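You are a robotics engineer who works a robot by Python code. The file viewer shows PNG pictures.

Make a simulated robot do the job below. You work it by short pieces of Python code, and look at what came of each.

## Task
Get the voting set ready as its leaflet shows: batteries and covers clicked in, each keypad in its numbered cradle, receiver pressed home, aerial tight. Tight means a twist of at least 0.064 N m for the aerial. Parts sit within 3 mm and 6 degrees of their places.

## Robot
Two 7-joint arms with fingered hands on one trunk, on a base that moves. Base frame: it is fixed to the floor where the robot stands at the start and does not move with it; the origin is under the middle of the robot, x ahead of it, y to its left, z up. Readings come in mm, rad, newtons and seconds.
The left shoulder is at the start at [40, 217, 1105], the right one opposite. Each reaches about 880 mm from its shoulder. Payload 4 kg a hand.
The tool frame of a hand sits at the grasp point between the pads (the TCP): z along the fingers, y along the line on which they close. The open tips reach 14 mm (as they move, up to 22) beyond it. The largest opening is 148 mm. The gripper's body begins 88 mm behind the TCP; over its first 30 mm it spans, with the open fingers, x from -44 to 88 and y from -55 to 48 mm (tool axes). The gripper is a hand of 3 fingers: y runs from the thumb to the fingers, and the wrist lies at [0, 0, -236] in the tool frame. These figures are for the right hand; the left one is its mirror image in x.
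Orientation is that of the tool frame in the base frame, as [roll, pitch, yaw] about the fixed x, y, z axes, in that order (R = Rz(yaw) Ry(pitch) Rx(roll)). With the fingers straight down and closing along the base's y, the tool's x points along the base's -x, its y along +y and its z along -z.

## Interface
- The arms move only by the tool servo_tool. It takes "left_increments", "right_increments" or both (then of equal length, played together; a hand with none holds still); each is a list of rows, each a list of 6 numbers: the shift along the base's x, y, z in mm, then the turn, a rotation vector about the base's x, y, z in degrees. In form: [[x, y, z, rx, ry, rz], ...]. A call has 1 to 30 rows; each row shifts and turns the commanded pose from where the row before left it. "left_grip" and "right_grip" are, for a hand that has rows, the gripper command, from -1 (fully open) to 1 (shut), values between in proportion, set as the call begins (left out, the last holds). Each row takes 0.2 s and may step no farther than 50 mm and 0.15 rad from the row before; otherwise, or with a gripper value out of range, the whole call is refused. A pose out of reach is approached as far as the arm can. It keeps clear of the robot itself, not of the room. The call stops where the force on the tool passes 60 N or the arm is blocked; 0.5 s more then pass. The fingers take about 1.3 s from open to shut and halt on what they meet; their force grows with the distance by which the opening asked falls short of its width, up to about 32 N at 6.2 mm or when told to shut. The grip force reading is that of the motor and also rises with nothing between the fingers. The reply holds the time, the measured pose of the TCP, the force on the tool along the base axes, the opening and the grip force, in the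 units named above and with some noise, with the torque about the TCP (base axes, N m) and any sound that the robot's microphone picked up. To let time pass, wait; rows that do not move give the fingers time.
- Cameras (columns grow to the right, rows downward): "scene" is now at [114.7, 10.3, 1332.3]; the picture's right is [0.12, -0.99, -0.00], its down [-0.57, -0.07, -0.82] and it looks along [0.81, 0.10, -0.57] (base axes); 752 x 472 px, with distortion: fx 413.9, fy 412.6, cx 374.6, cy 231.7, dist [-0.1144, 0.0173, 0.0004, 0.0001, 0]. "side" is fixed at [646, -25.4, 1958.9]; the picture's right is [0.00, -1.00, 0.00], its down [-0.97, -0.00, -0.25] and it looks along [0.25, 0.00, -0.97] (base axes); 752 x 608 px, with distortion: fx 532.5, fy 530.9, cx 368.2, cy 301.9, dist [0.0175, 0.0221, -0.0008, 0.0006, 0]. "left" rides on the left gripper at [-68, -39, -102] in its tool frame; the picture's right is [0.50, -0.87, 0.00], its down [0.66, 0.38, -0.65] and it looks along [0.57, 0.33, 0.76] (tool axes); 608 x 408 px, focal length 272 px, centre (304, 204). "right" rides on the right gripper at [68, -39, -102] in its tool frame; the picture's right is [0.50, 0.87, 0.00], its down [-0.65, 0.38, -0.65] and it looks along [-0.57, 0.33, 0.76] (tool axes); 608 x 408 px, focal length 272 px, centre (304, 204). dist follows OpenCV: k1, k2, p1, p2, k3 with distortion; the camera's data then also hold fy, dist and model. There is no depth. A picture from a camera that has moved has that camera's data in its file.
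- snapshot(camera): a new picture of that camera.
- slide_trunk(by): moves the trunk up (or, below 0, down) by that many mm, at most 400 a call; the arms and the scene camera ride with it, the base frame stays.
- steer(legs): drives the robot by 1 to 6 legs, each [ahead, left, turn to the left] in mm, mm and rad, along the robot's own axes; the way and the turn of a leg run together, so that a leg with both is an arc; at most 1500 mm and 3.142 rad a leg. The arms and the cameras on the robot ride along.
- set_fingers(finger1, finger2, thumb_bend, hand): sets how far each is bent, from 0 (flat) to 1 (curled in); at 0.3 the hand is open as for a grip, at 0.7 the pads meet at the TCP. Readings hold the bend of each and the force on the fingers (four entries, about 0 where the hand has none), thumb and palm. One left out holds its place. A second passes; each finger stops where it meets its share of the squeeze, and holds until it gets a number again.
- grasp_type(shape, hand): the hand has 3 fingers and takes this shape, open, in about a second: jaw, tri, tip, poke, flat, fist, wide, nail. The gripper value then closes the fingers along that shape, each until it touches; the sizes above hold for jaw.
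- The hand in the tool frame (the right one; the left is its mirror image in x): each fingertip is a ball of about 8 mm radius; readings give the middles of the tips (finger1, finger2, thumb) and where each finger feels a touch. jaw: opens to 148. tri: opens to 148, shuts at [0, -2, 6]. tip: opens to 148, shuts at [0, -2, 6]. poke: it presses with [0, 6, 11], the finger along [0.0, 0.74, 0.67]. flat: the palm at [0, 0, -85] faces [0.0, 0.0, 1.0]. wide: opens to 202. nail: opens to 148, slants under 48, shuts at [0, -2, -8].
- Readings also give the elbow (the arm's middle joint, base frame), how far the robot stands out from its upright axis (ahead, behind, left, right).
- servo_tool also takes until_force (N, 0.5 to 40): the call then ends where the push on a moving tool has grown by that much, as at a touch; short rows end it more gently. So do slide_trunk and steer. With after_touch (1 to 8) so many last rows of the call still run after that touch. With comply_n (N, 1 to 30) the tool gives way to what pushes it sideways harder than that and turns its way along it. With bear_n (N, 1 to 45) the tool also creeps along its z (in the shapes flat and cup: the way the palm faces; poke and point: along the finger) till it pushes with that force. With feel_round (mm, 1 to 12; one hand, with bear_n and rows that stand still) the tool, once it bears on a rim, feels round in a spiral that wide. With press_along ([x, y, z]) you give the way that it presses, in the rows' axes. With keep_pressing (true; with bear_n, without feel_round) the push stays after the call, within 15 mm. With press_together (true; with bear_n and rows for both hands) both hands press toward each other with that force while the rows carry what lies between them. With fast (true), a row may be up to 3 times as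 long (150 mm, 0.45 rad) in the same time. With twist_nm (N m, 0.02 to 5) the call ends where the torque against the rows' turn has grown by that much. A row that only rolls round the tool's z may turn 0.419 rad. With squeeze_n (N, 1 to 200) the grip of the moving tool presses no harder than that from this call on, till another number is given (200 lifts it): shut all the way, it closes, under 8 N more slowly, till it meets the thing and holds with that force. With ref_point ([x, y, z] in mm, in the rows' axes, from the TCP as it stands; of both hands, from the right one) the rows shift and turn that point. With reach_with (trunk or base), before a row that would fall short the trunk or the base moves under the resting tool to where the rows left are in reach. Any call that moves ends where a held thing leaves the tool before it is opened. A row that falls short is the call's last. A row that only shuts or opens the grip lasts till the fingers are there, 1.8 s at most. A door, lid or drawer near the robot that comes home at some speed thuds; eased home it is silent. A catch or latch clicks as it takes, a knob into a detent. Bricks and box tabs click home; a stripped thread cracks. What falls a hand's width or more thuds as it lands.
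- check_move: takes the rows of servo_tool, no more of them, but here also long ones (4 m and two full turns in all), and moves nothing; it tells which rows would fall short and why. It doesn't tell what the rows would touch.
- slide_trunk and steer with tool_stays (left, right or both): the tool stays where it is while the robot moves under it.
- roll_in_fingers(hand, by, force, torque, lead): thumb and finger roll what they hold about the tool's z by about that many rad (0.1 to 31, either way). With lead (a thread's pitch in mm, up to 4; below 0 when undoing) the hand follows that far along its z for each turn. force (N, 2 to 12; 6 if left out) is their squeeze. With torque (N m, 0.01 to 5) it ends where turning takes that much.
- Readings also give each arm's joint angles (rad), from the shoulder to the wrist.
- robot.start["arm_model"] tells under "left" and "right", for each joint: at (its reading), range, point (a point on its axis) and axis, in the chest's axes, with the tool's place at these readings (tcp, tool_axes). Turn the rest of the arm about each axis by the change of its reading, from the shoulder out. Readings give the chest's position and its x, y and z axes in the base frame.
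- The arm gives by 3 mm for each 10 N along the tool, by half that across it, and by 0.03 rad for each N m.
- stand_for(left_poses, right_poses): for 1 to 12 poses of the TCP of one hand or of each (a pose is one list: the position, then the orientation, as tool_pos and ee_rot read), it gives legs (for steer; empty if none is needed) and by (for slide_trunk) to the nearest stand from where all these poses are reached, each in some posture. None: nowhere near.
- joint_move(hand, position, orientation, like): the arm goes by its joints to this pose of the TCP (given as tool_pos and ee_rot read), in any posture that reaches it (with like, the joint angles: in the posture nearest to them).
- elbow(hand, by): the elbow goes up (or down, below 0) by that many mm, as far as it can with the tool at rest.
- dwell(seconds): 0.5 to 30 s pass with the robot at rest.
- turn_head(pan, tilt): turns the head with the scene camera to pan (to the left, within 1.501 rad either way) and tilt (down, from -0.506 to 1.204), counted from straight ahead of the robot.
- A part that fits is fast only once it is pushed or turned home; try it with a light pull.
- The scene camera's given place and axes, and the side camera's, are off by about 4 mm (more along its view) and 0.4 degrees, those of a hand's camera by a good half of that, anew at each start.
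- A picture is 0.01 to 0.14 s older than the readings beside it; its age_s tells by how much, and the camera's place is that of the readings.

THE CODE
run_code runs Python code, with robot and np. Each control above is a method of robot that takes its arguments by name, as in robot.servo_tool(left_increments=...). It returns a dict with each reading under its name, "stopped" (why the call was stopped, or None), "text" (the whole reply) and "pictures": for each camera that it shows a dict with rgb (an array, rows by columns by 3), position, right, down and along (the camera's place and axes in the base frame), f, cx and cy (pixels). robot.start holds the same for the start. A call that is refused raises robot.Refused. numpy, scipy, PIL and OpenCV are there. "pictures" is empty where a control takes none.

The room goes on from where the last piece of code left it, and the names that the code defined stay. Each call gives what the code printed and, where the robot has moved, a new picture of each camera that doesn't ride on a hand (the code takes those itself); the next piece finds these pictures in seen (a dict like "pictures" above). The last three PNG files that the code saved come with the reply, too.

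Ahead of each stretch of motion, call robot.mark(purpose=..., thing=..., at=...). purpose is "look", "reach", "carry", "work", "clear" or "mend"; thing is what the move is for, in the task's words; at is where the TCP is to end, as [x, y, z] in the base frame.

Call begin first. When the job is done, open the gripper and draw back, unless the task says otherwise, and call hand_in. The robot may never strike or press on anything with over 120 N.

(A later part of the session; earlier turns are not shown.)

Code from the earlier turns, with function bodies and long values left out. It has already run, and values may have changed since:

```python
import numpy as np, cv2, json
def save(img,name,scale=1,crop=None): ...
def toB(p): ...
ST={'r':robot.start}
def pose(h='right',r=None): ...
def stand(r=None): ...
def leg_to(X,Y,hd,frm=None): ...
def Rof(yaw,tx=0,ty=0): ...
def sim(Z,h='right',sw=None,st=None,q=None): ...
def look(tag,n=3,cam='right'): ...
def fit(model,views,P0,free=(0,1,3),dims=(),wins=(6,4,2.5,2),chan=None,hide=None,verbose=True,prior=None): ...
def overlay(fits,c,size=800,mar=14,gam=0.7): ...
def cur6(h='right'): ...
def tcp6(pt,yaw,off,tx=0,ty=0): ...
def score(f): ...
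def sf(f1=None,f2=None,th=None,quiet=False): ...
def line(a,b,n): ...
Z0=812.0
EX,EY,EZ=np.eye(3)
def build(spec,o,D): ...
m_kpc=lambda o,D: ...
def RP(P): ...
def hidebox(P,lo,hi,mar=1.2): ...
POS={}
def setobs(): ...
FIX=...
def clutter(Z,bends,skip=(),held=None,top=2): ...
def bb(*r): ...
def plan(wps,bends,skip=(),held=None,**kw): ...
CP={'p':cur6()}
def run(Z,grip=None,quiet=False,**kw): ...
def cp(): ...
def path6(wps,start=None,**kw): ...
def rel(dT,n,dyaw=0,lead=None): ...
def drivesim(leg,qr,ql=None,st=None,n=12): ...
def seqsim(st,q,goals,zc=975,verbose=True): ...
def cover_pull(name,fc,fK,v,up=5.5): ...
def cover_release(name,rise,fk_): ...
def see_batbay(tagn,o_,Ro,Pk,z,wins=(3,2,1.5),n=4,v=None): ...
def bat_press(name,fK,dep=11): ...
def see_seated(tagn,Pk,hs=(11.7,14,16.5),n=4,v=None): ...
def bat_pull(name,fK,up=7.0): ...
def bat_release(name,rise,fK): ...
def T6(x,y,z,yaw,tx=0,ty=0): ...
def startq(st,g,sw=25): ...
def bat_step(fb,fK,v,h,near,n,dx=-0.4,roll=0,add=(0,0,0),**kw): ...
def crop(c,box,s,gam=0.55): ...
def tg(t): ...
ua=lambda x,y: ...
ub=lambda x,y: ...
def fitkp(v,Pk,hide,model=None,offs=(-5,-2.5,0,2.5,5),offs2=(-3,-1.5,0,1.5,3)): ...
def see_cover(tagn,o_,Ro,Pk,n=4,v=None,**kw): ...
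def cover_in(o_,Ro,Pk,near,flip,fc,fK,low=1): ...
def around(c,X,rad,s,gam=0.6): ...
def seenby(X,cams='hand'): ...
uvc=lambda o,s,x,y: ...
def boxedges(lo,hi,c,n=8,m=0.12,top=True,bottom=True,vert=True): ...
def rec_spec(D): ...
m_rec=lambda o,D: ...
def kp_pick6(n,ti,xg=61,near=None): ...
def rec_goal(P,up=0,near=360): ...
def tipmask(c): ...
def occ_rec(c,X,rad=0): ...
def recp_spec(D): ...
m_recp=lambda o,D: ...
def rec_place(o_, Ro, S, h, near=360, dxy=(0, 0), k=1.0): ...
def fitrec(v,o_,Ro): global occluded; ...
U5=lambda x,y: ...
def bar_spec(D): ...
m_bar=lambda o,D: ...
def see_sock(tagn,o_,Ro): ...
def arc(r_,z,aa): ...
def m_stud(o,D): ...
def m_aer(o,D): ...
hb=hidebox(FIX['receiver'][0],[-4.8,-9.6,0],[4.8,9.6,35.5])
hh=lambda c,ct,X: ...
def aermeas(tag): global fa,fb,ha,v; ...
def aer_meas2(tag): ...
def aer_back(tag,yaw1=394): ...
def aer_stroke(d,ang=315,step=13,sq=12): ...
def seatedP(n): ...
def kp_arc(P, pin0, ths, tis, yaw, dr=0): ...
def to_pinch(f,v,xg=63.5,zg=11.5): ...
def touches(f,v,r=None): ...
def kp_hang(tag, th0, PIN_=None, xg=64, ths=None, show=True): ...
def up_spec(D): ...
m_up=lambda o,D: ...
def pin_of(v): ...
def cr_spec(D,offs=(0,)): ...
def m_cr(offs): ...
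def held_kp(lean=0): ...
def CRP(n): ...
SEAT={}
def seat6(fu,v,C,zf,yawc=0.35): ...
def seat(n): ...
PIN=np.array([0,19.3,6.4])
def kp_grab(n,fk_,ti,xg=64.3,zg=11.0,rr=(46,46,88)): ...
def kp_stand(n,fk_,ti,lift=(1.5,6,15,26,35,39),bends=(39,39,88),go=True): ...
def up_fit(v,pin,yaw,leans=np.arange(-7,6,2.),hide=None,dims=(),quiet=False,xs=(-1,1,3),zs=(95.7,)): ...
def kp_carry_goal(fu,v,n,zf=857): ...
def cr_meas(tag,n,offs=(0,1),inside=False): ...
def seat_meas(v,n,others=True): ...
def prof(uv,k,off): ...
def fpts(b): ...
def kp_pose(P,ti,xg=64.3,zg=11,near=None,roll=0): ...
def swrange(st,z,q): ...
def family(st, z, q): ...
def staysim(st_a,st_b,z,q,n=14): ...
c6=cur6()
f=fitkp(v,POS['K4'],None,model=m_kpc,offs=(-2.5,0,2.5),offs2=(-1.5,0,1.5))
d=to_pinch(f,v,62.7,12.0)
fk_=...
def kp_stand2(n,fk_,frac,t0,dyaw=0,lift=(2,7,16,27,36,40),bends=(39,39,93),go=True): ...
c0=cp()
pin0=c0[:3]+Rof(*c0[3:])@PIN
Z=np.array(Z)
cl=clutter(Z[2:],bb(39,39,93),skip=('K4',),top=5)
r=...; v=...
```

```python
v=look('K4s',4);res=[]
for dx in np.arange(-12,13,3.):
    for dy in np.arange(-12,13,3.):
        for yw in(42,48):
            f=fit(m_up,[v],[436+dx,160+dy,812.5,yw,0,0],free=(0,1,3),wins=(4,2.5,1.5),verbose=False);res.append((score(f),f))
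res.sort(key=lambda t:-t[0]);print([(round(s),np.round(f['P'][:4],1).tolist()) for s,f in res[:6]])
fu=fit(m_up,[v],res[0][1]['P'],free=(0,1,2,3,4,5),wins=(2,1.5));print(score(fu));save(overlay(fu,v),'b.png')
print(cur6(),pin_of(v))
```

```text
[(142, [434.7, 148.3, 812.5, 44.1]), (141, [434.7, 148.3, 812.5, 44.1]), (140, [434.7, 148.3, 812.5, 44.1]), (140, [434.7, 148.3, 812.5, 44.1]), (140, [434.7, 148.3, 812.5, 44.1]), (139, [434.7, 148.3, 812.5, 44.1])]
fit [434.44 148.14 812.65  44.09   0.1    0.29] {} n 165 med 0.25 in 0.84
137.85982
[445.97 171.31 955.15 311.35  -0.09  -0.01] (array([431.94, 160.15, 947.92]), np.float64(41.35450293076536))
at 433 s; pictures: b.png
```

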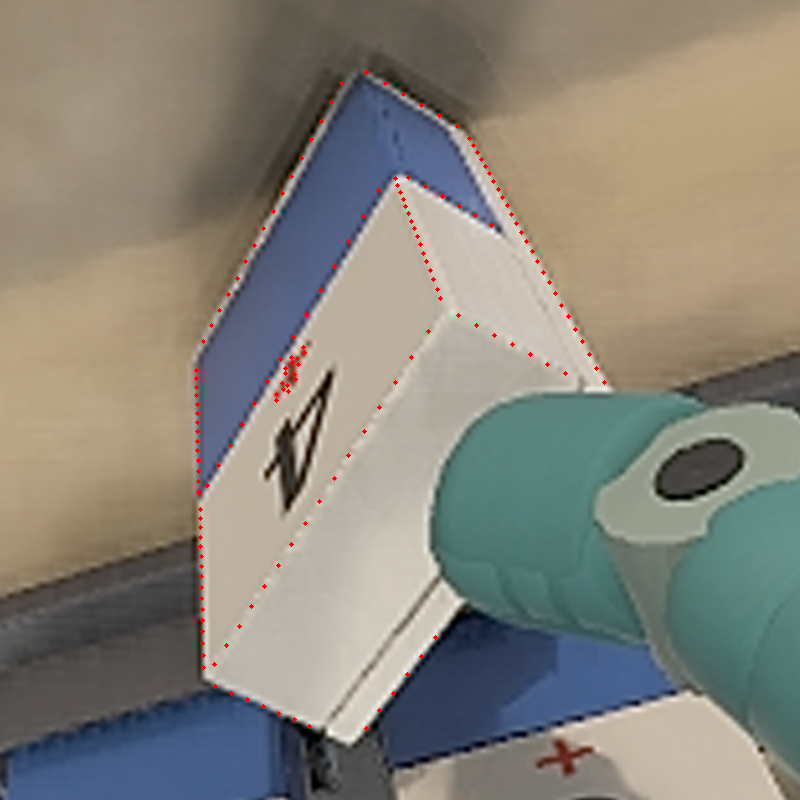

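```python
UP4=np.array([434.6,148.2,812.5,44.1,0,0]);FIX['U4']=(UP4,[-11.5,-26.9,0],[11.5,26.9,103.3]);setobs()
G=tcp6(UP4[:3]+RP(UP4)@[-0.8,0,94.3],314.1,PIN)
robot.mark(purpose='mend',thing='keypad 4',at=toB(G[:3]).tolist())
r=sf(46,46,86)
CP['p']=np.r_[(cur6()[:3]+pose()[0])/2,cur6()[3:]]
Z=path6([G+[0,0,22,0,0,0],G],v=9,w=3,sm=0.8);print(clutter(Z,bb(46,46,88),top=4))
r=run(Z,squeeze_n=8)
v=look('K4s2',4);res=[]
for dx in(-2,0,2):
    for dy in(-2,0,2):
        f=fit(m_up,[v],UP4+[dx,dy,0,0,0,0],free=(0,1,2,3),wins=(2.5,1.5),verbose=False);res.append((score(f),f))
res.sort(key=lambda t:-t[0]);fu=res[0][1];print([(round(s),np.round(f['P'][:4],1).tolist()) for s,f in res[:3]]);touches(fu,v);save(overlay(fu,v),'b.png')
```

```text
t 434.6 stop None | [445.69 171.16 955.35 311.31  -0.09  -0.01] | F [ 0.46  0.36 -0.6 ] M [0.   0.01 0.01] w 105.9 gf 0.0
   ff [0.1, 0.0, 0.0, 0.1, 0.0, 0.1] tips [[39.0, 23.1, 5.4], [-39.6, 23.3, 5.8], [0.9, -91.1, 2.2]] | q7 -0.56 sw 27 clear (137, 'window')
   >> ['right_mean force: [0.07, 0.21, 0.0]']
[('U4', 3.4, 6, 17), ('S5', 9.7, 8, 28), ('S6', 17.2, 8, 28), ('sill', 28.1, 8, 53)]
t 436.8 stop None | [447.05 160.9  912.62 313.9   -0.22   0.  ] | F [0.15 0.37 0.3 ] M [ 0.01  0.02 -0.05] w 105.2 gf 0.1
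   ff [0.1, 0.0, 0.0, 0.0, 0.0, 0.1] tips [[39.9, 22.3, 6.0], [-39.6, 23.3, 5.8], [0.6, -90.4, 3.4]] | q7 -0.64 sw 34 clear (117, 'leaflet')
   miss [-0.84 -0.17 -0.58 -0.2  -0.22  0.  ] | tcp reading miss [0.67 0.04 0.  ]
[(133, [433.3, 148.1, 812.1, 44.1]), (132, [433.4, 148.1, 812.1, 44.1]), (129, [433.5, 147.7, 812.2, 42.7])]
  touch in kp [] tips in kp [[-3.7, -40.2, 94.7], [-4.4, 39.3, 94.7]]
at 437 s; pictures: scene, side, b.png
```

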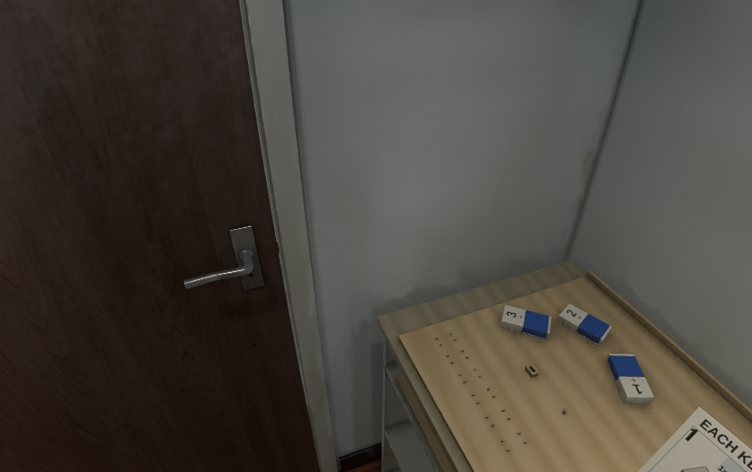

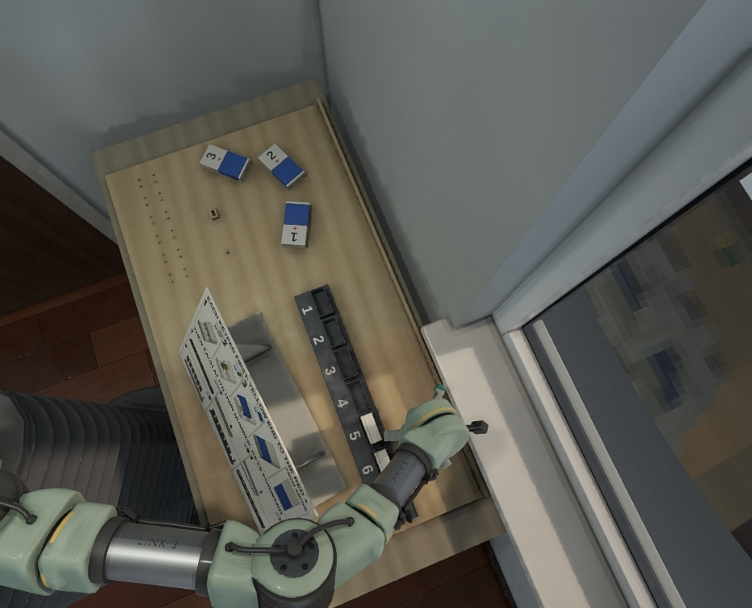

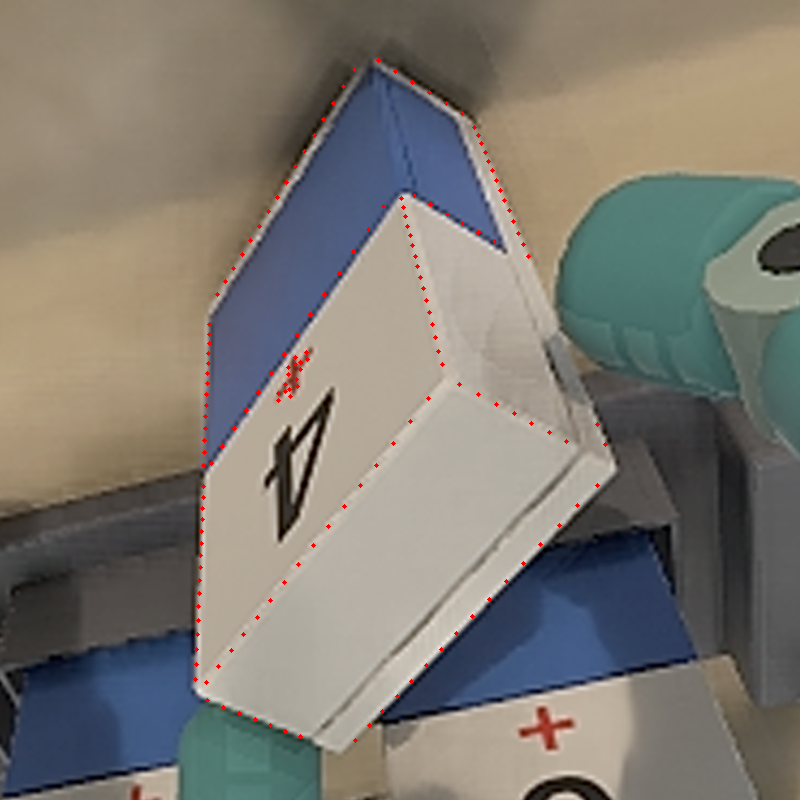

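```python
r=sf(24,24)
v=look('K4g2',4);fu=up_fit(v,*pin_of(v),leans=(-1,1,3),xs=(-2,0,2),zs=(94.7,));touches(fu,v);save(overlay(fu,v),'b.png')
```

```text
t 438.1 stop None | [447.05 160.56 912.9  313.88  -0.25  -0.  ] | F [ 0.19 -1.15  1.5 ] M [0.   0.01 0.01] w 98.8 gf 1.3
   ff [2.2, 2.0, 0.1, 0.0, 0.0, 0.0] tips [[32.9, 17.5, 8.0], [-34.0, 19.6, 6.7], [0.0, -91.1, 1.8]] | q7 -0.64 sw 35 clear (117, 'leaflet')
   >> ['right_mean force: [-0.03, 0.09, 0.49]', 'right_touch: [[26.0, 17.3, 7.7], [-28.2, 18.9, 6.7], -]']
  up [(132, 0.6), (131, 1.4), (130, 1.7), (127, 1.0), (104, -0.4)] P [433.39 148.22 811.79  43.03   0.07   0.63]
  touch in kp [[0.4, -26.5, 93.6], [-2.0, 27.7, 94.3]] tips in kp [[0.3, -33.4, 93.3], [-2.8, 33.5, 94.3]]
at 438 s; pictures: scene, side, b.png
```

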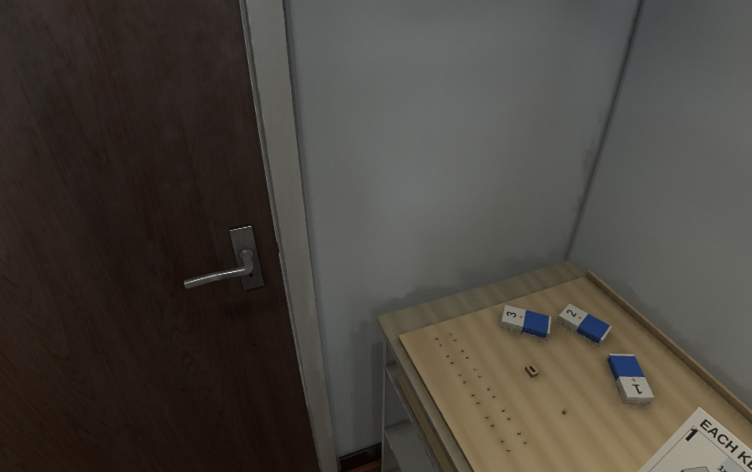

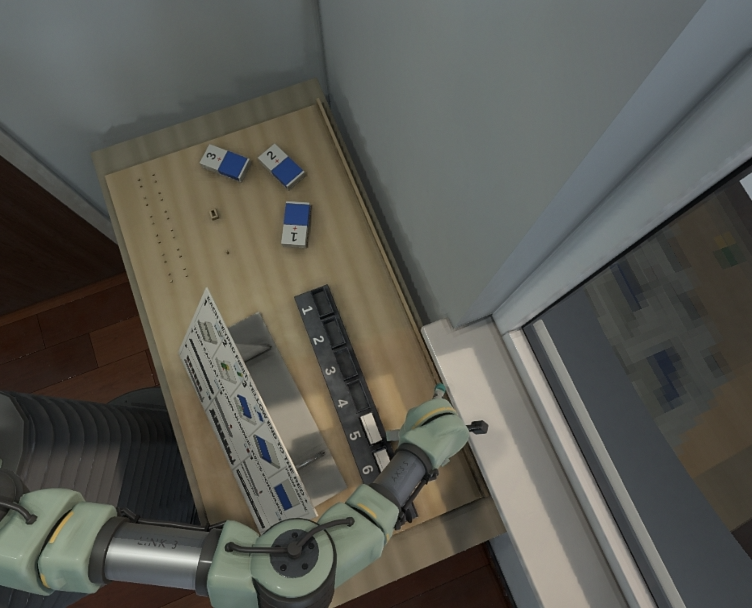

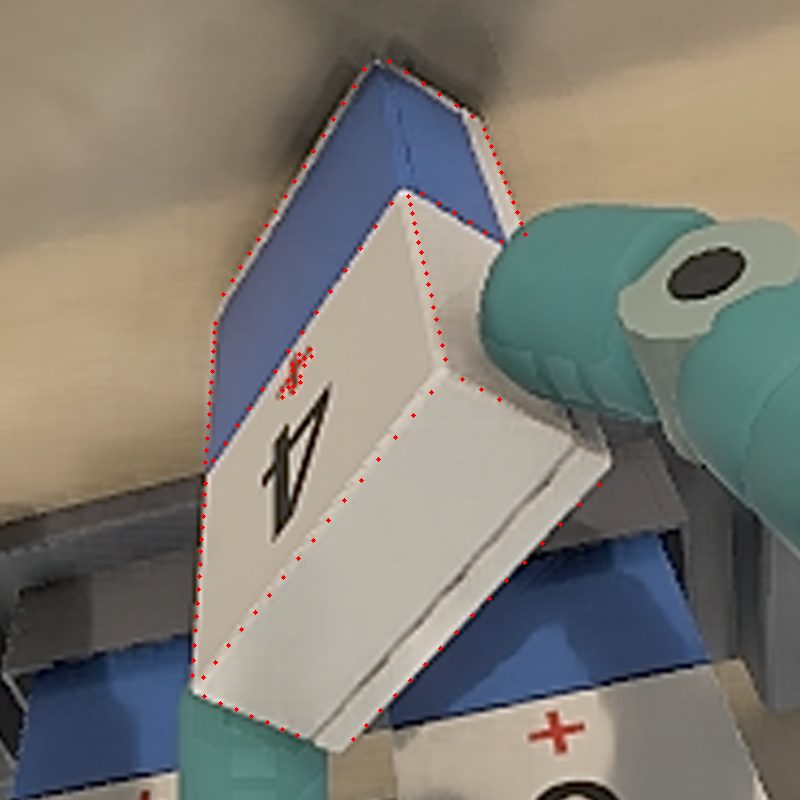

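```python
robot.mark(purpose='carry',thing='keypad 4',at=toB(np.array([380,275.5,934.])).tolist())
FIX.pop('U4');setobs();c0=cp()
Z=path6([c0+[0,0,12,0,0,0],c0+[1,22,22,-6,0,0]],v=10,w=4,sm=0.8);print(clutter(Z,bb(39,39,91),held=held_kp(),top=3))
r=run(Z)
v=look('K4up2',4);fu=up_fit(v,*pin_of(v),leans=(-3,-1,1,3),xs=(-2,0,2),zs=(94.7,));touches(fu,v);save(overlay(fu,v),'b.png')
goal=kp_carry_goal(fu,v,4,zf=857);print(goal)
Z=plan([T6(448,262,960,280),T6(425,283,964,272,*goal[4:]),T6(goal[0]+12,goal[1]+2,961,271,*goal[4:]),goal],bb(39,39,91),held=held_kp(),v=24,w=7,sm=0.9);print(np.round(Z,1))
```

```text
[('S5', 12.9, 0, 28), ('S6', 19.0, 0, 28), ('barplate', 24.0, 0, 69)]
t 439.7 stop None | [448.89 183.96 934.54 308.14   0.05   0.01] | F [ 0.07  0.72 -1.2 ] M [ 0.02  0.   -0.02] w 99.1 gf 1.5
   ff [1.9, 2.0, 0.0, 0.0, 0.1, 0.0] tips [[31.9, 18.4, 6.9], [-34.0, 19.6, 6.7], [0.0, -91.1, 1.8]] | q7 -0.49 sw 29 clear (128, 'leaflet')
   >> ['right_touch: [[26.0, 18.0, 7.2], [-27.6, 19.1, 7.3], -]']
   miss [ 0.03  0.9  -0.56  0.11  0.12  0.01] | tcp reading miss [-0.28 -0.88 -0.7 ]
  up [(141, 0.7), (140, 0.7), (140, 0.7), (129, -0.6), (128, -0.4)] P [433.84 174.35 834.08  37.28   1.25   0.71]
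  touch in kp [[-1.0, -25.7, 93.8], [-2.9, 27.9, 92.6]] tips in kp [[-1.3, -31.6, 94.2], [-3.5, 34.3, 93.0]]
[377.29 275.06 957.68 271.21  -0.48  -0.74]
  sim sw=None: rows 10 maxerr 0.0 minclear 96 backwall @row 4; end q [ 1.05  1.71 -1.44  1.65 -1.95  1.4   0.61] sw 20 q7 range -0.47..0.61
  clutter [('cradles', 6.8, 9, 69), ('S5', 15.5, 9, 77), ('barplate', 30.9, 0, 69)]
  check: every row is in reach
[[448.8 183.1 934.9 308.1  -0.    0. ]
 [448.8 184.9 935.5 307.4  -0.    0. ]
 [448.7 196.1 939.  303.4  -0.    0. ]
 [448.5 215.2 945.1 296.6  -0.    0. ]
 [448.2 235.3 951.5 289.5  -0.   -0. ]
 [446.  255.  957.5 282.4  -0.   -0.1]
 [434.7 271.9 961.7 276.1  -0.2  -0.4]
 [414.8 279.4 962.7 272.3  -0.4  -0.7]
 [392.7 277.6 960.6 271.3  -0.5  -0.7]
 [379.5 275.4 958.2 271.2  -0.5  -0.7]
 [377.3 275.1 957.7 271.2  -0.5  -0.7]]
at 440 s; pictures: scene, side, b.png
```

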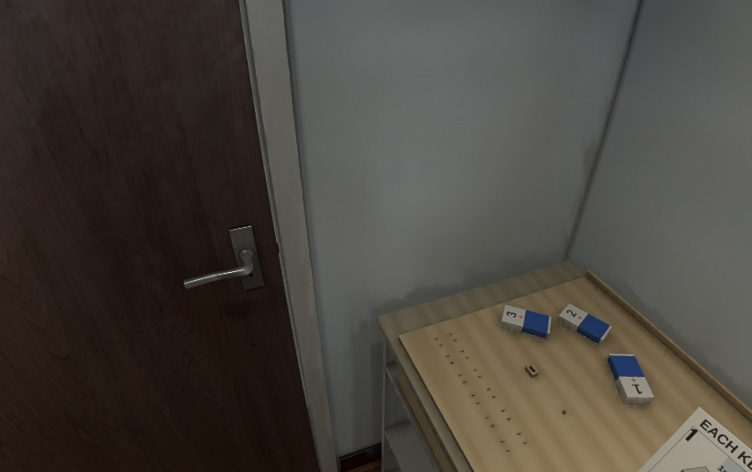

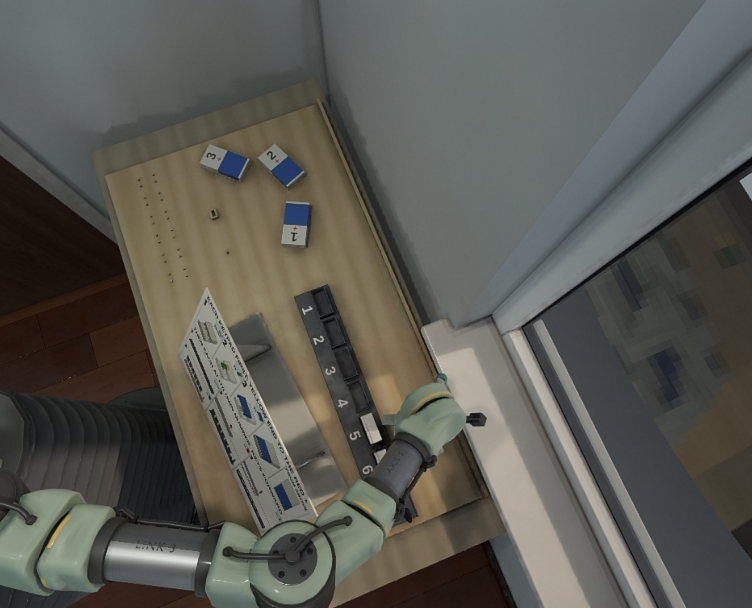

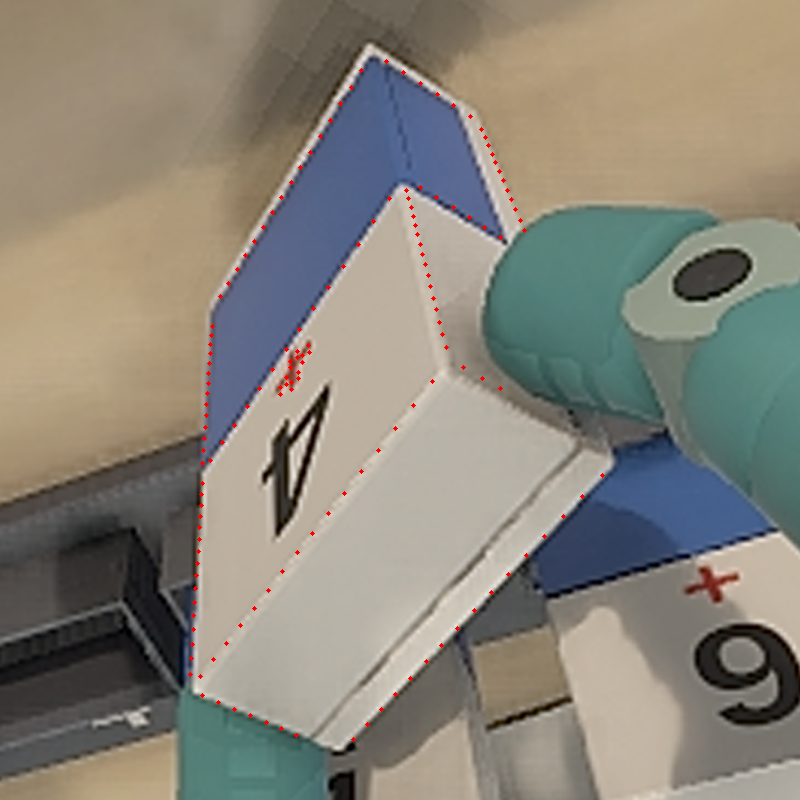

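```python
_up0=up_spec
def up_spec(D):
    L,B=_up0(D);t,w=D['ut']/2,D['uw']/2;zl=5.3
    L=L+[('flat',[t,-w,zl],[t,w,zl],16,.06)]+[('flat',[-t+5.5,s_*w,zl],[t-1,s_*w,zl],6,.1) for s_ in(-1,1)]
    return L,B
m_up=lambda o,D:build(up_spec,o,D)
fu=up_fit(v,*pin_of(v),leans=(-3,-1,1,3),xs=(-2,0,2),zs=(94.3,));touches(fu,v);im1=overlay(fu,v)
goal=kp_carry_goal(fu,v,4,zf=857);goal[4]=0;print(goal)
Z=path6([T6(448,262,960,280),T6(425,283,964,272,*goal[4:]),T6(goal[0]+12,goal[1]+2,961,271,*goal[4:]),goal+[1,0.5,0,0,0,0]],v=24,w=7,sm=0.9)
r=run(Z)
def cr_meas(tag,n,offs=(0,1),inside=False,zs=(95.7,),xs=(-1,1,3),leans=np.arange(-5,4,2.)):
    v=look(tag,4);hs=[hidebox(P_,[-11.4,-26.9,0],[11.4,26.9,103.3]) for k,P_ in SEAT.items() if k!=n]+[hb]
    h2=hs+([hidebox(CRP(n),[-16,-31.3,-25],[-14,31.3,0]),hidebox(CRP(n),[14,-31.3,-25],[16,31.3,0]),hidebox(CRP(n),[-16,-31.3,-25],[16,-29,0])] if inside else [])
    fu=up_fit(v,*pin_of(v),hide=lambda c,ct,X:np.any([h(c,ct,X) for h in h2],axis=0),leans=leans,zs=zs,xs=xs);touches(fu,v)
    hs=hs+[hidebox(fu['P'],[-11.4,-26.9,0],[11.4,26.9,103.3])]
    hd=lambda c,ct,X:np.any([h(c,ct,X) for h in hs],axis=0)
    res=[]
    for dx in(-3,-1.5,0,1.5,3):
        for dy in(-3,-1.5,0,1.5,3):
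            f=fit(m_cr(offs),[v],CRP(n)+[dx,dy,0,0,0,0],free=(0,1),wins=(2.5,2),hide=hd,verbose=False);f=fit(m_cr(offs),[v],f['P'],free=(0,1,2,3),wins=(1.5,1.5),hide=hd,verbose=False)
            res.append((score(f)-6*max(0,abs(f['P'][2]-848.5)-1.5),f))
    res.sort(key=lambda t:-t[0]);fc=res[0][1];print('  cradle',[(round(s),np.round(f['P'][:4],1).tolist()) for s,f in res[:1]+[x for x in res if np.linalg.norm(x[1]['P'][:3]-fc['P'][:3])>1][:2]])
    d=fu['P'][:3]-fc['P'][:3];print('  foot - cradle rim centre',d,'dyaw %.1f'%(fu['P'][3]-fc['P'][3]),'lean',fu['P'][4:])
    save(crop(v,(0,0,608,408),1.6,0.7),'a.png');save(overlay([fc,fu],v,gam=0.55),'b.png');return fu,fc,v
fu,fc,v=cr_meas('P4k',4,offs=(0,1,2),zs=(94.3,),xs=(-2,0),leans=(-3,-1,1,3))
```

```text
up [(149, -0.1), (147, -0.3), (146, 0.7), (140, 0.6), (121, -0.7)] P [435.17 174.11 833.39  38.46  -0.13  -0.01]
  touch in kp [[-1.3, -26.9, 93.9], [-2.1, 26.7, 93.9]] tips in kp [[-1.7, -32.8, 94.1], [-2.5, 33.1, 94.5]]
[377.65 274.73 958.14 270.03   0.    -0.01]
t 442.1 stop None | [379.18 275.23 958.43 270.19  -0.11   0.08] | F [ 0.67  0.6  -0.4 ] M [-0.01 -0.03 -0.04] w 99.1 gf 1.8
   ff [1.9, 1.9, 0.0, 0.1, 0.0, 0.0] tips [[31.9, 18.4, 6.9], [-34.0, 19.6, 6.7], [0.0, -91.1, 1.8]] | q7 0.60 sw 20 clear (110, 'leaflet')
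   >> ['right_touch: [[26.2, 18.4, 6.7], [-28.5, 19.2, 7.0], -]']
   miss [ 0.53 -0.01  0.28  0.16 -0.11  0.09] | tcp reading miss [1.23 0.2  0.36]
  up [(154, 0.6), (137, 0.2), (135, 1.4), (131, 0.3), (106, 0.4)] P [360.9  275.7  856.95  -0.81  -0.09   0.55]
  touch in kp [[-0.6, -26.9, 94.8], [-2.3, 27.8, 94.5]] tips in kp [[-0.5, -32.6, 94.6], [-2.8, 33.3, 94.8]]
  cradle [(163, [360.7, 274.8, 850.4, 0.5]), (153, [360.3, 276.4, 848.8, 0.5]), (153, [360.3, 276.4, 848.8, 0.5])]
  foot - cradle rim centre [0.17 0.86 6.56] dyaw -1.3 lean [-0.09  0.55]
at 442 s; pictures: scene, side, a.png, b.png
```

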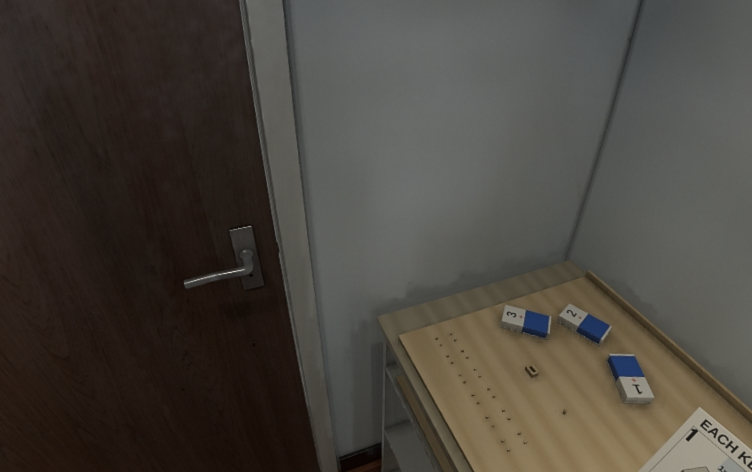

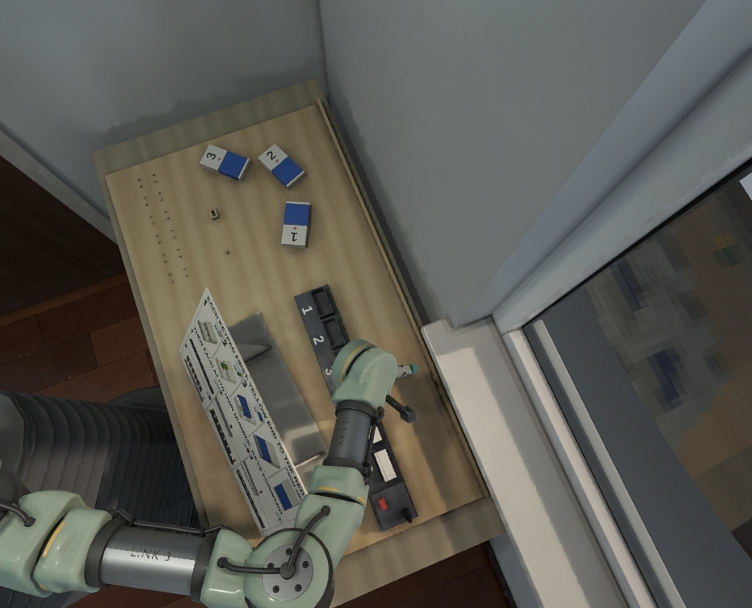

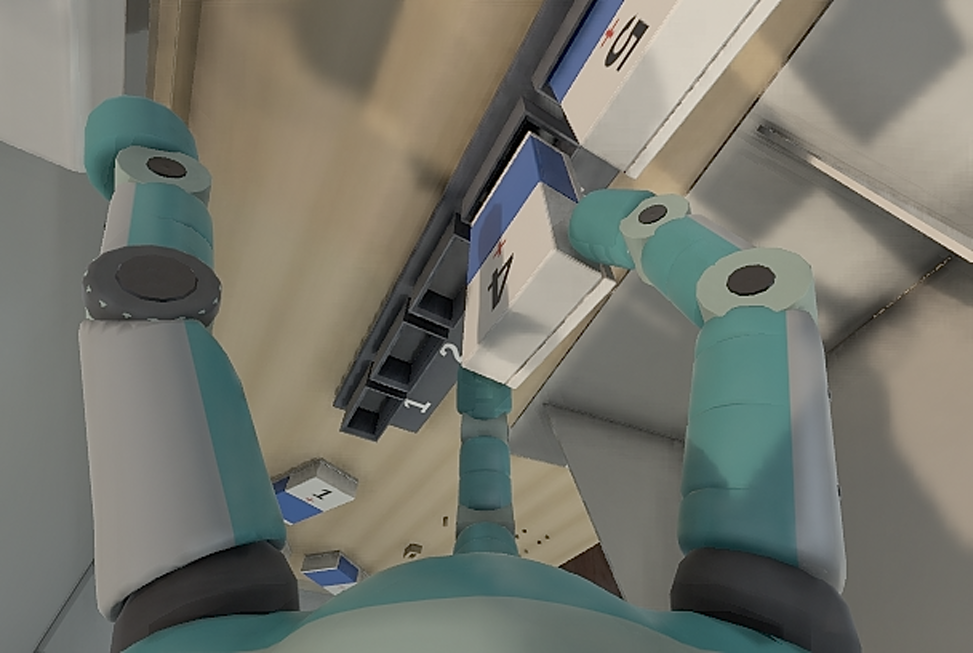

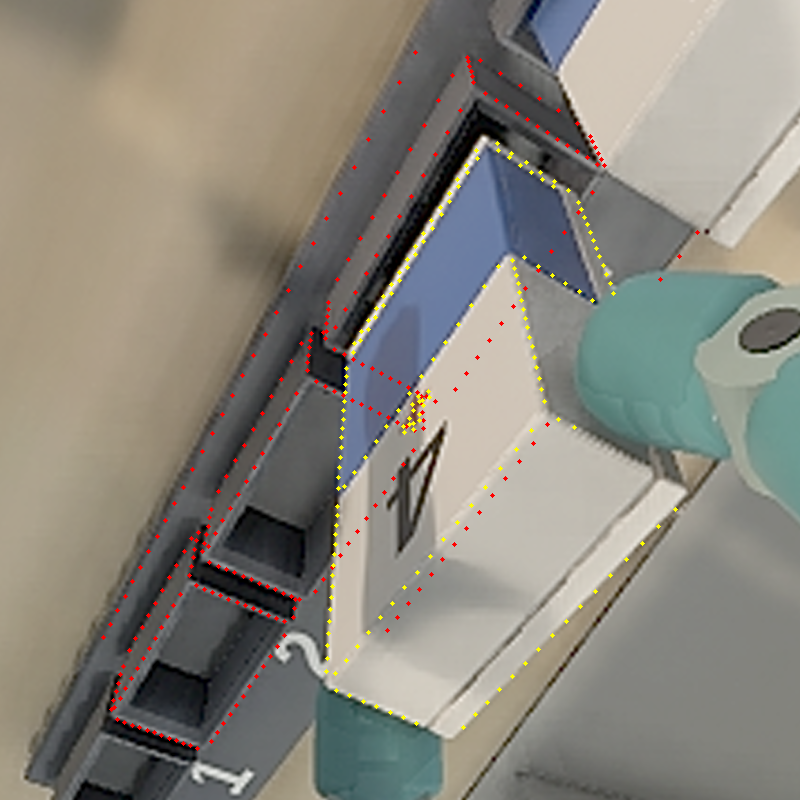

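```python
g=cp()+[0,0.2,0,0.8,0,0];g[2]=934.2
r=run(line(cp(),g,8),until_force=2.2)
fu,fc,v=cr_meas('P4m',4,offs=(0,1,2),inside=True,zs=(94.3,),xs=(-2,0),leans=(-1,1))
```

```text
t 444.3 stop None | [376.91 276.46 935.68 270.72  -0.23  -0.22] | F [-0.3  -0.21  0.  ] M [-0.03  0.01 -0.01] w 99.1 gf 2.2
   ff [2.1, 2.1, 0.1, 0.1, 0.1, 0.0] tips [[31.9, 18.4, 6.9], [-34.0, 19.6, 6.7], [0.0, -91.1, 1.8]] | q7 0.64 sw 23 clear (107, 'leaflet')
   >> ['right_touch: [[26.0, 18.1, 7.0], [-28.0, 18.8, 7.0], -]']
   miss [-1.83  1.02  1.48 -0.12 -0.22 -0.22] | tcp reading miss [-0.46  0.3   0.6 ]
  up [(132, 0.3), (132, 0.1), (125, 0.1), (92, 1.9)] P [359.38 277.09 833.96  -0.1    0.05   0.16]
  touch in kp [[-0.4, -26.8, 94.8], [-1.9, 27.2, 94.5]] tips in kp [[-0.7, -32.7, 94.9], [-2.8, 33.2, 94.8]]
  cradle [(157, [360.2, 277.2, 850.1, 0.5]), (154, [360.3, 276.0, 849.9, 0.5]), (152, [360.6, 275.7, 851.5, 0.5])]
  foot - cradle rim centre [ -0.85  -0.1  -16.14] dyaw -0.6 lean [0.05 0.16]
at 444 s; pictures: scene, side, a.png, b.png
```

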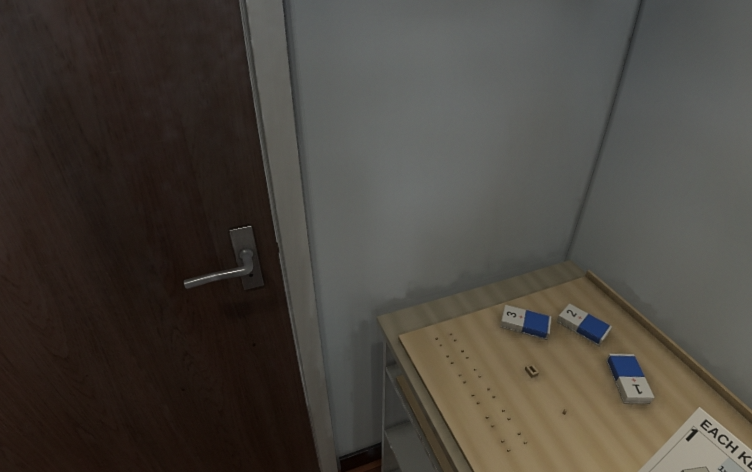

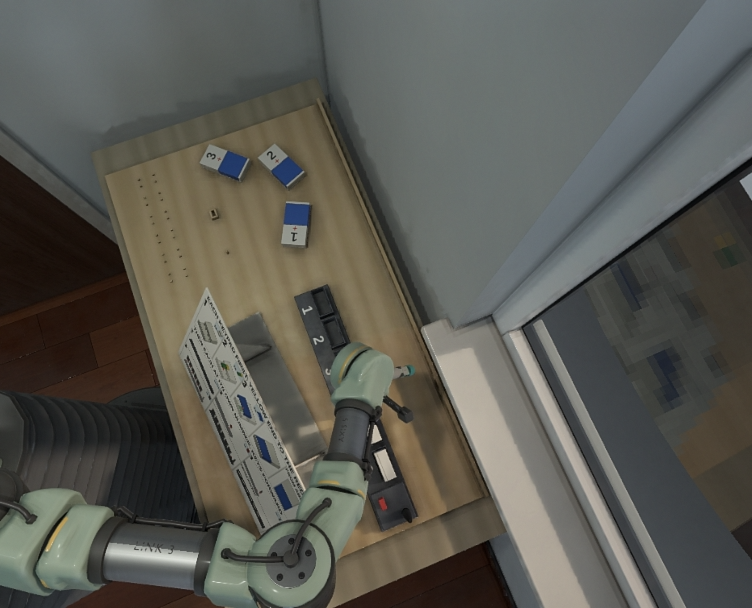

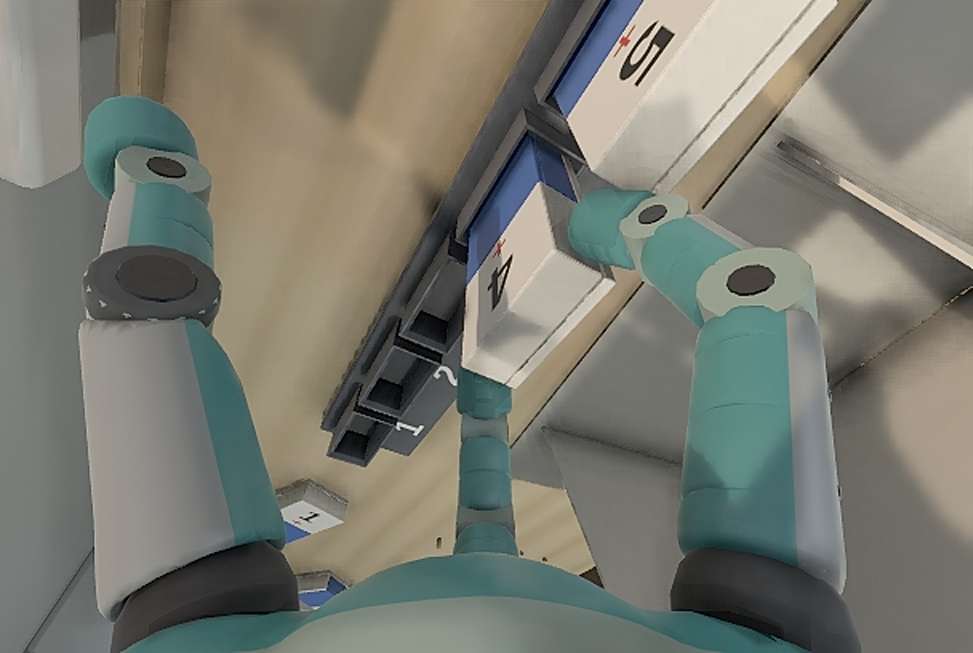

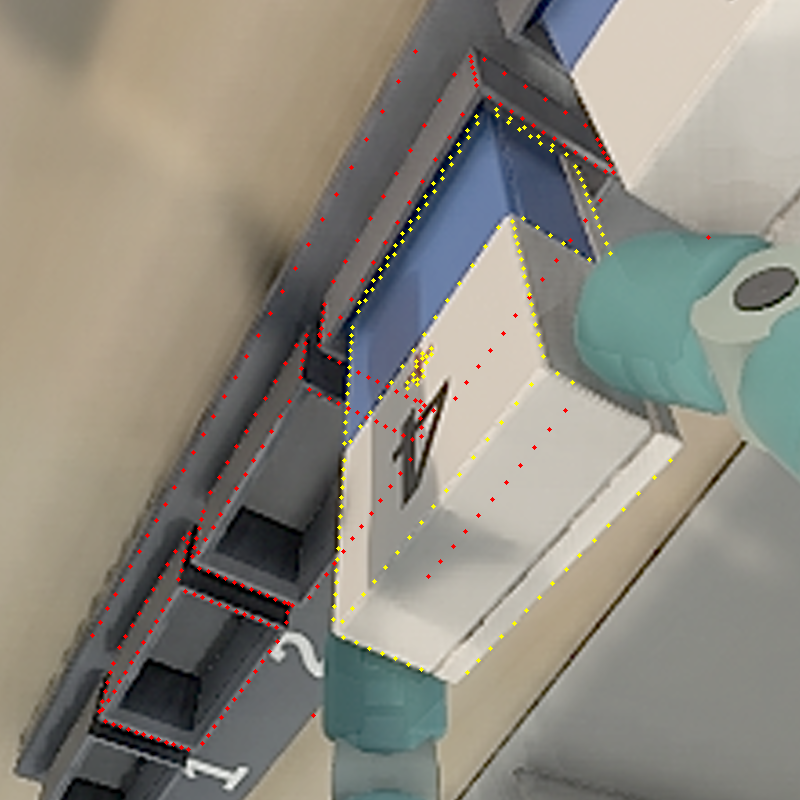

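```python
robot.mark(purpose='clear',thing='keypad 4',at=toB(np.array([379,278,972.])).tolist())
r=sf(42.5,46);seat(4)
v=look('P4r',4);save(crop(v,(0,0,608,408),1.6,0.7),'a.png');f=seat_meas(v,4)
q0=np.array(ST['r']['right_joint angles']);st0=stand();print(st0)
def goals_for(n,k,ti=9):
    G=kp_pose(POS[n],ti,near=270);pin0=G[:3]+Rof(*G[3:])@PIN;A_=kp_arc(POS[n],pin0,[90],[0],G[3])[0]
    return [(n,G),(n+'up',A_),('cr%d'%k,T6(380,CRP(k)[1],934,270.5,0,2))]
for Y_,hd in((600,68),(640,68),(640,60),(680,64)):
    st=(-313,Y_,hd,st0[3]);print(st);seqsim(st,q0,goals_for('K3',3)+goals_for('K2',2)+goals_for('K1',1),zc=968)
```

```text
t 445.3 stop None | [376.84 276.38 935.79 270.71  -0.23  -0.19] | F [-0.02  0.22 -0.7 ] M [-0.01  0.    0.01] w 102.2 gf 0.3
   ff [0.2, 0.1, 0.0, 0.0, 0.1, 0.1] tips [[36.4, 20.0, 6.1], [-40.0, 21.5, 6.7], [0.0, -91.1, 1.8]] | q7 0.64 sw 23 clear (107, 'leaflet')
   >> ['right_mean force: [0.25, -0.09, -0.22]']
  seat 4 [(107, [360.0, 276.5, 824.5, -0.2, 0.0, 0.1]), (94, [360.7, 275.8, 827.0, 0.3, 0.0, -0.0]), (93, [360.8, 275.2, 826.0, 0.7, 0.0, 0.2])]
(np.float64(-311.7611503320037), np.float64(323.2865836240391), np.float64(62.150317693616174), np.float64(1281.2))
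(-313, 600, 68, np.float64(1281.2))
   K3     d 541 err 0.0 clr (74, 'farwall') sw -6 q [ 0.95  0.84 -1.24  1.36 -2.58  1.76  1.9 ]
   K3up   d 526 err 0.0 clr (74, 'farwall') sw -2 q [ 0.96  1.16 -1.13  1.44 -2.3   1.71  1.66]
   cr3    d 541 err 0.0 clr (79, 'leaflet') sw 49 q [ 1.03  2.03 -1.93  1.36 -1.31  1.03 -0.02]
   K2     d 611 err 0.0 clr (79, 'table') sw -19 q [ 0.88  0.8  -0.85  0.85 -2.72  1.82  1.72]
   K2up   d 571 err 0.0 clr (56, 'leaflet') sw -11 q [ 0.69  1.18 -0.68  1.17 -2.43  1.81  1.65]
   cr2    d 517 err 0.0 clr (57, 'leaflet') sw 59 q [ 0.57  1.96 -1.62  1.49 -1.13  0.84  0.15]
   K1     d 497 err 0.0 clr (79, 'table') sw 33 q [ 0.3   1.53 -1.02  1.59 -1.88  0.82 -0.07]
   K1up   d 559 err 0.0 clr (54, 'leaflet') sw -10 q [ 0.63  1.2  -0.64  1.25 -2.43  1.82 -0.61]
   cr1    d 503 err 0.0 clr (55, 'leaflet') sw 57 q [ 0.3   1.92 -1.3   1.56 -1.2   0.82  0.38]
(-313, 640, 68, np.float64(1281.2))
   K3     d 514 err 0.0 clr (74, 'farwall') sw -2 q [ 0.91  0.95 -1.25  1.5  -2.56  1.73  1.96]
   K3up   d 506 err 0.0 clr (74, 'farwall') sw 3 q [ 0.92  1.27 -1.15  1.55 -2.23  1.63  1.7 ]
   cr3    d 557 err 0.0 clr (94, 'leaflet') sw 48 q [ 1.12  2.06 -2.02  1.26 -1.28  1.07 -0.17]
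   K2     d 590 err 0.0 clr (79, 'table') sw -14 q [ 0.77  0.92 -0.84  1.04 -2.66  1.81  1.78]
   K2up   d 557 err 0.0 clr (73, 'leaflet') sw -3 q [ 0.56  1.29 -0.67  1.26 -2.29  1.71  1.7 ]
   cr2    d 529 err 0.0 clr (74, 'leaflet') sw 60 q [ 0.69  1.98 -1.76  1.42 -1.07  0.86  0.01]
   K1     d 492 err 0.0 clr (79, 'table') sw 42 q [ 0.41  1.61 -1.25  1.61 -1.76  0.66 -0.09]
   K1up   d 545 err 0.0 clr (68, 'backwall') sw -1 q [ 0.52  1.32 -0.67  1.34 -2.26  1.68 -0.54]
   cr1    d 510 err 0.0 clr (68, 'backwall') sw 58 q [ 0.46  1.94 -1.49  1.53 -1.16  0.82  0.25]
(-313, 640, 60, np.float64(1281.2))
   K3     d 539 err 0.0 clr (74, 'farwall') sw -8 q [ 0.98  0.75 -1.27  1.37 -2.64  1.8   1.84]
   K3up   d 527 err 0.0 clr (68, 'leaflet') sw -6 q [ 1.01  1.05 -1.15  1.43 -2.37  1.77  1.59]
   cr3    d 552 err 0.0 clr (69, 'leaflet') sw 46 q [ 0.93  1.91 -1.77  1.29 -1.34  1.09 -0.08]
   K2     d 612 err 0.0 clr (77, 'leaflet') sw -20 q [ 0.94  0.71 -0.94  0.85 -2.74  1.82  1.69]
   K2up   d 574 err 0.0 clr (47, 'leaflet') sw -14 q [ 0.84  1.07 -0.8   1.15 -2.5   1.86  1.58]
   cr2    d 528 err 0.0 clr (48, 'leaflet') sw 51 q [ 0.51  1.87 -1.41  1.43 -1.29  0.97  0.14]
   K1     d 503 err 0.0 clr (56, 'leaflet') sw 20 q [ 0.33  1.41 -0.88  1.56 -2.03  1.02 -0.22]
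   K1up   d 562 err 0.0 clr (45, 'leaflet') sw -13 q [ 0.8   1.1  -0.79  1.23 -2.49  1.86 -0.67]
   cr1    d 512 err 0.0 clr (47, 'leaflet') sw 46 q [ 0.27  1.82 -1.08  1.51 -1.42  1.    0.37]
(-313, 680, 64, np.float64(1281.2))
   K3     d 500 err 0.0 clr (74, 'farwall') sw -2 q [ 0.9   0.95 -1.27  1.58 -2.58  1.74  1.96]
   K3up   d 497 err 0.0 clr (74, 'farwall') sw 3 q [ 0.92  1.27 -1.16  1.59 -2.24  1.63  1.68]
   cr3    d 572 err 0.0 clr (94, 'leaflet') sw 49 q [ 1.11  1.99 -2.01  1.17 -1.26  1.11 -0.28]
   K2     d 580 err 0.0 clr (79, 'table') sw -13 q [ 0.77  0.93 -0.87  1.11 -2.66  1.81  1.78]
   K2up   d 553 err 0.0 clr (73, 'leaflet') sw -3 q [ 0.6   1.29 -0.71  1.29 -2.29  1.71  1.67]
   cr2    d 541 err 0.0 clr (74, 'leaflet') sw 59 q [ 0.67  1.94 -1.72  1.36 -1.08  0.91 -0.08]
   K1     d 494 err 0.0 clr (79, 'table') sw 41 q [ 0.42  1.6  -1.25  1.61 -1.75  0.69 -0.18]
   K1up   d 541 err 0.0 clr (68, 'backwall') sw -1 q [ 0.55  1.31 -0.7   1.36 -2.27  1.69 -0.58]
   cr1    d 519 err 0.0 clr (68, 'backwall') sw 56 q [ 0.46  1.91 -1.45  1.48 -1.19  0.88  0.18]
at 445 s; pictures: scene, side, a.png
```

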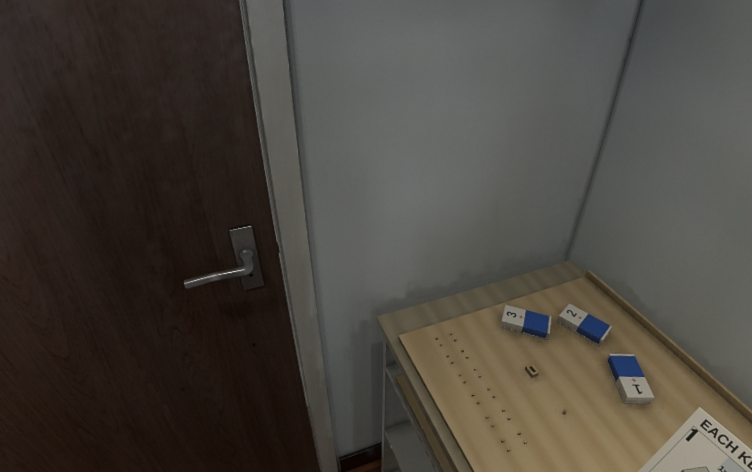

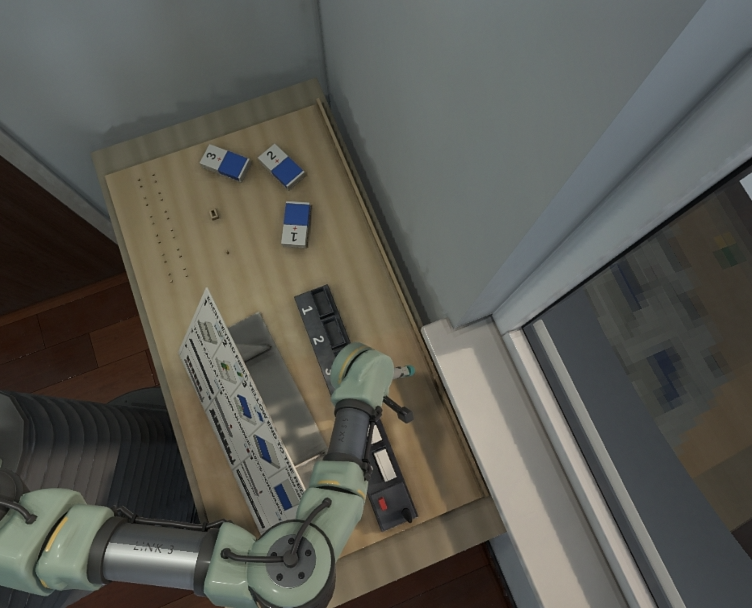

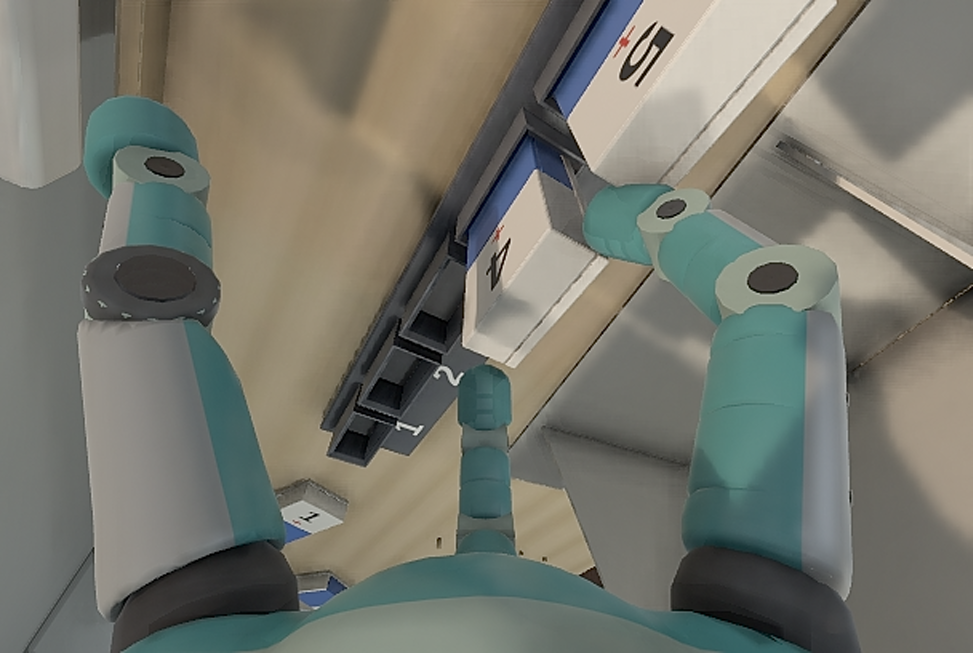

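```python
c0=cp();Z=path6([c0+[0,1,40,0,0,0]],v=22,sm=0.8);q1=sim(Z)
leg=leg_to(-314,655,67);print(leg);out=drivesim(leg,q1)
r=run(Z,squeeze_n=32)
v=look('P4done',3);save(crop(v,(0,0,608,408),1.6,0.7),'a.png')
```

```text
sim sw=None: rows 4 maxerr 0.0 minclear 110 leaflet @row 0; end q [ 1.01  1.72 -1.36  1.65 -1.94  1.46  0.57] sw 18 q7 range 0.57..0.62
[298.71468512522057, 144.4785816017326, 0.08464292392211019]
   [-312.  323.   62. 1281.] (110, 'leaflet') (479, 'farwall') [378. 277. 975.]
   [-310.  384.   63. 1281.] (120, 'leaflet') (423, 'farwall') [381. 348. 975.]
   [-309.  444.   64. 1281.] (125, 'backwall') (367, 'farwall') [382. 419. 975.]
   [-310.  504.   65. 1281.] (124, 'backwall') (311, 'farwall') [382. 490. 975.]
   [-311.  565.   66. 1281.] (124, 'backwall') (255, 'farwall') [381. 560. 975.]
   [-313.  625.   67. 1281.] (125, 'backwall') (199, 'farwall') [379. 631. 975.]
   [-314.  655.   67. 1281.] (126, 'backwall') (171, 'farwall') [378. 667. 975.]
t 446.5 stop None | [377.97 277.23 974.25 270.69  -0.28  -0.31] | F [ 0.67 -0.48  0.3 ] M [-0.02  0.02  0.01] w 100.9 gf 0.1
   ff [0.0, 0.0, 0.0, 0.0, 0.0, 0.0] tips [[37.1, 21.5, 5.5], [-40.2, 22.8, 5.8], [0.5, -87.5, 4.3]] | q7 0.58 sw 17 clear (107, 'leaflet')
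   miss [-0.36  0.56 -0.31 -0.11 -0.2  -0.23] | tcp reading miss [ 0.12  0.61 -0.76]
at 447 s; pictures: scene, side, a.png
```

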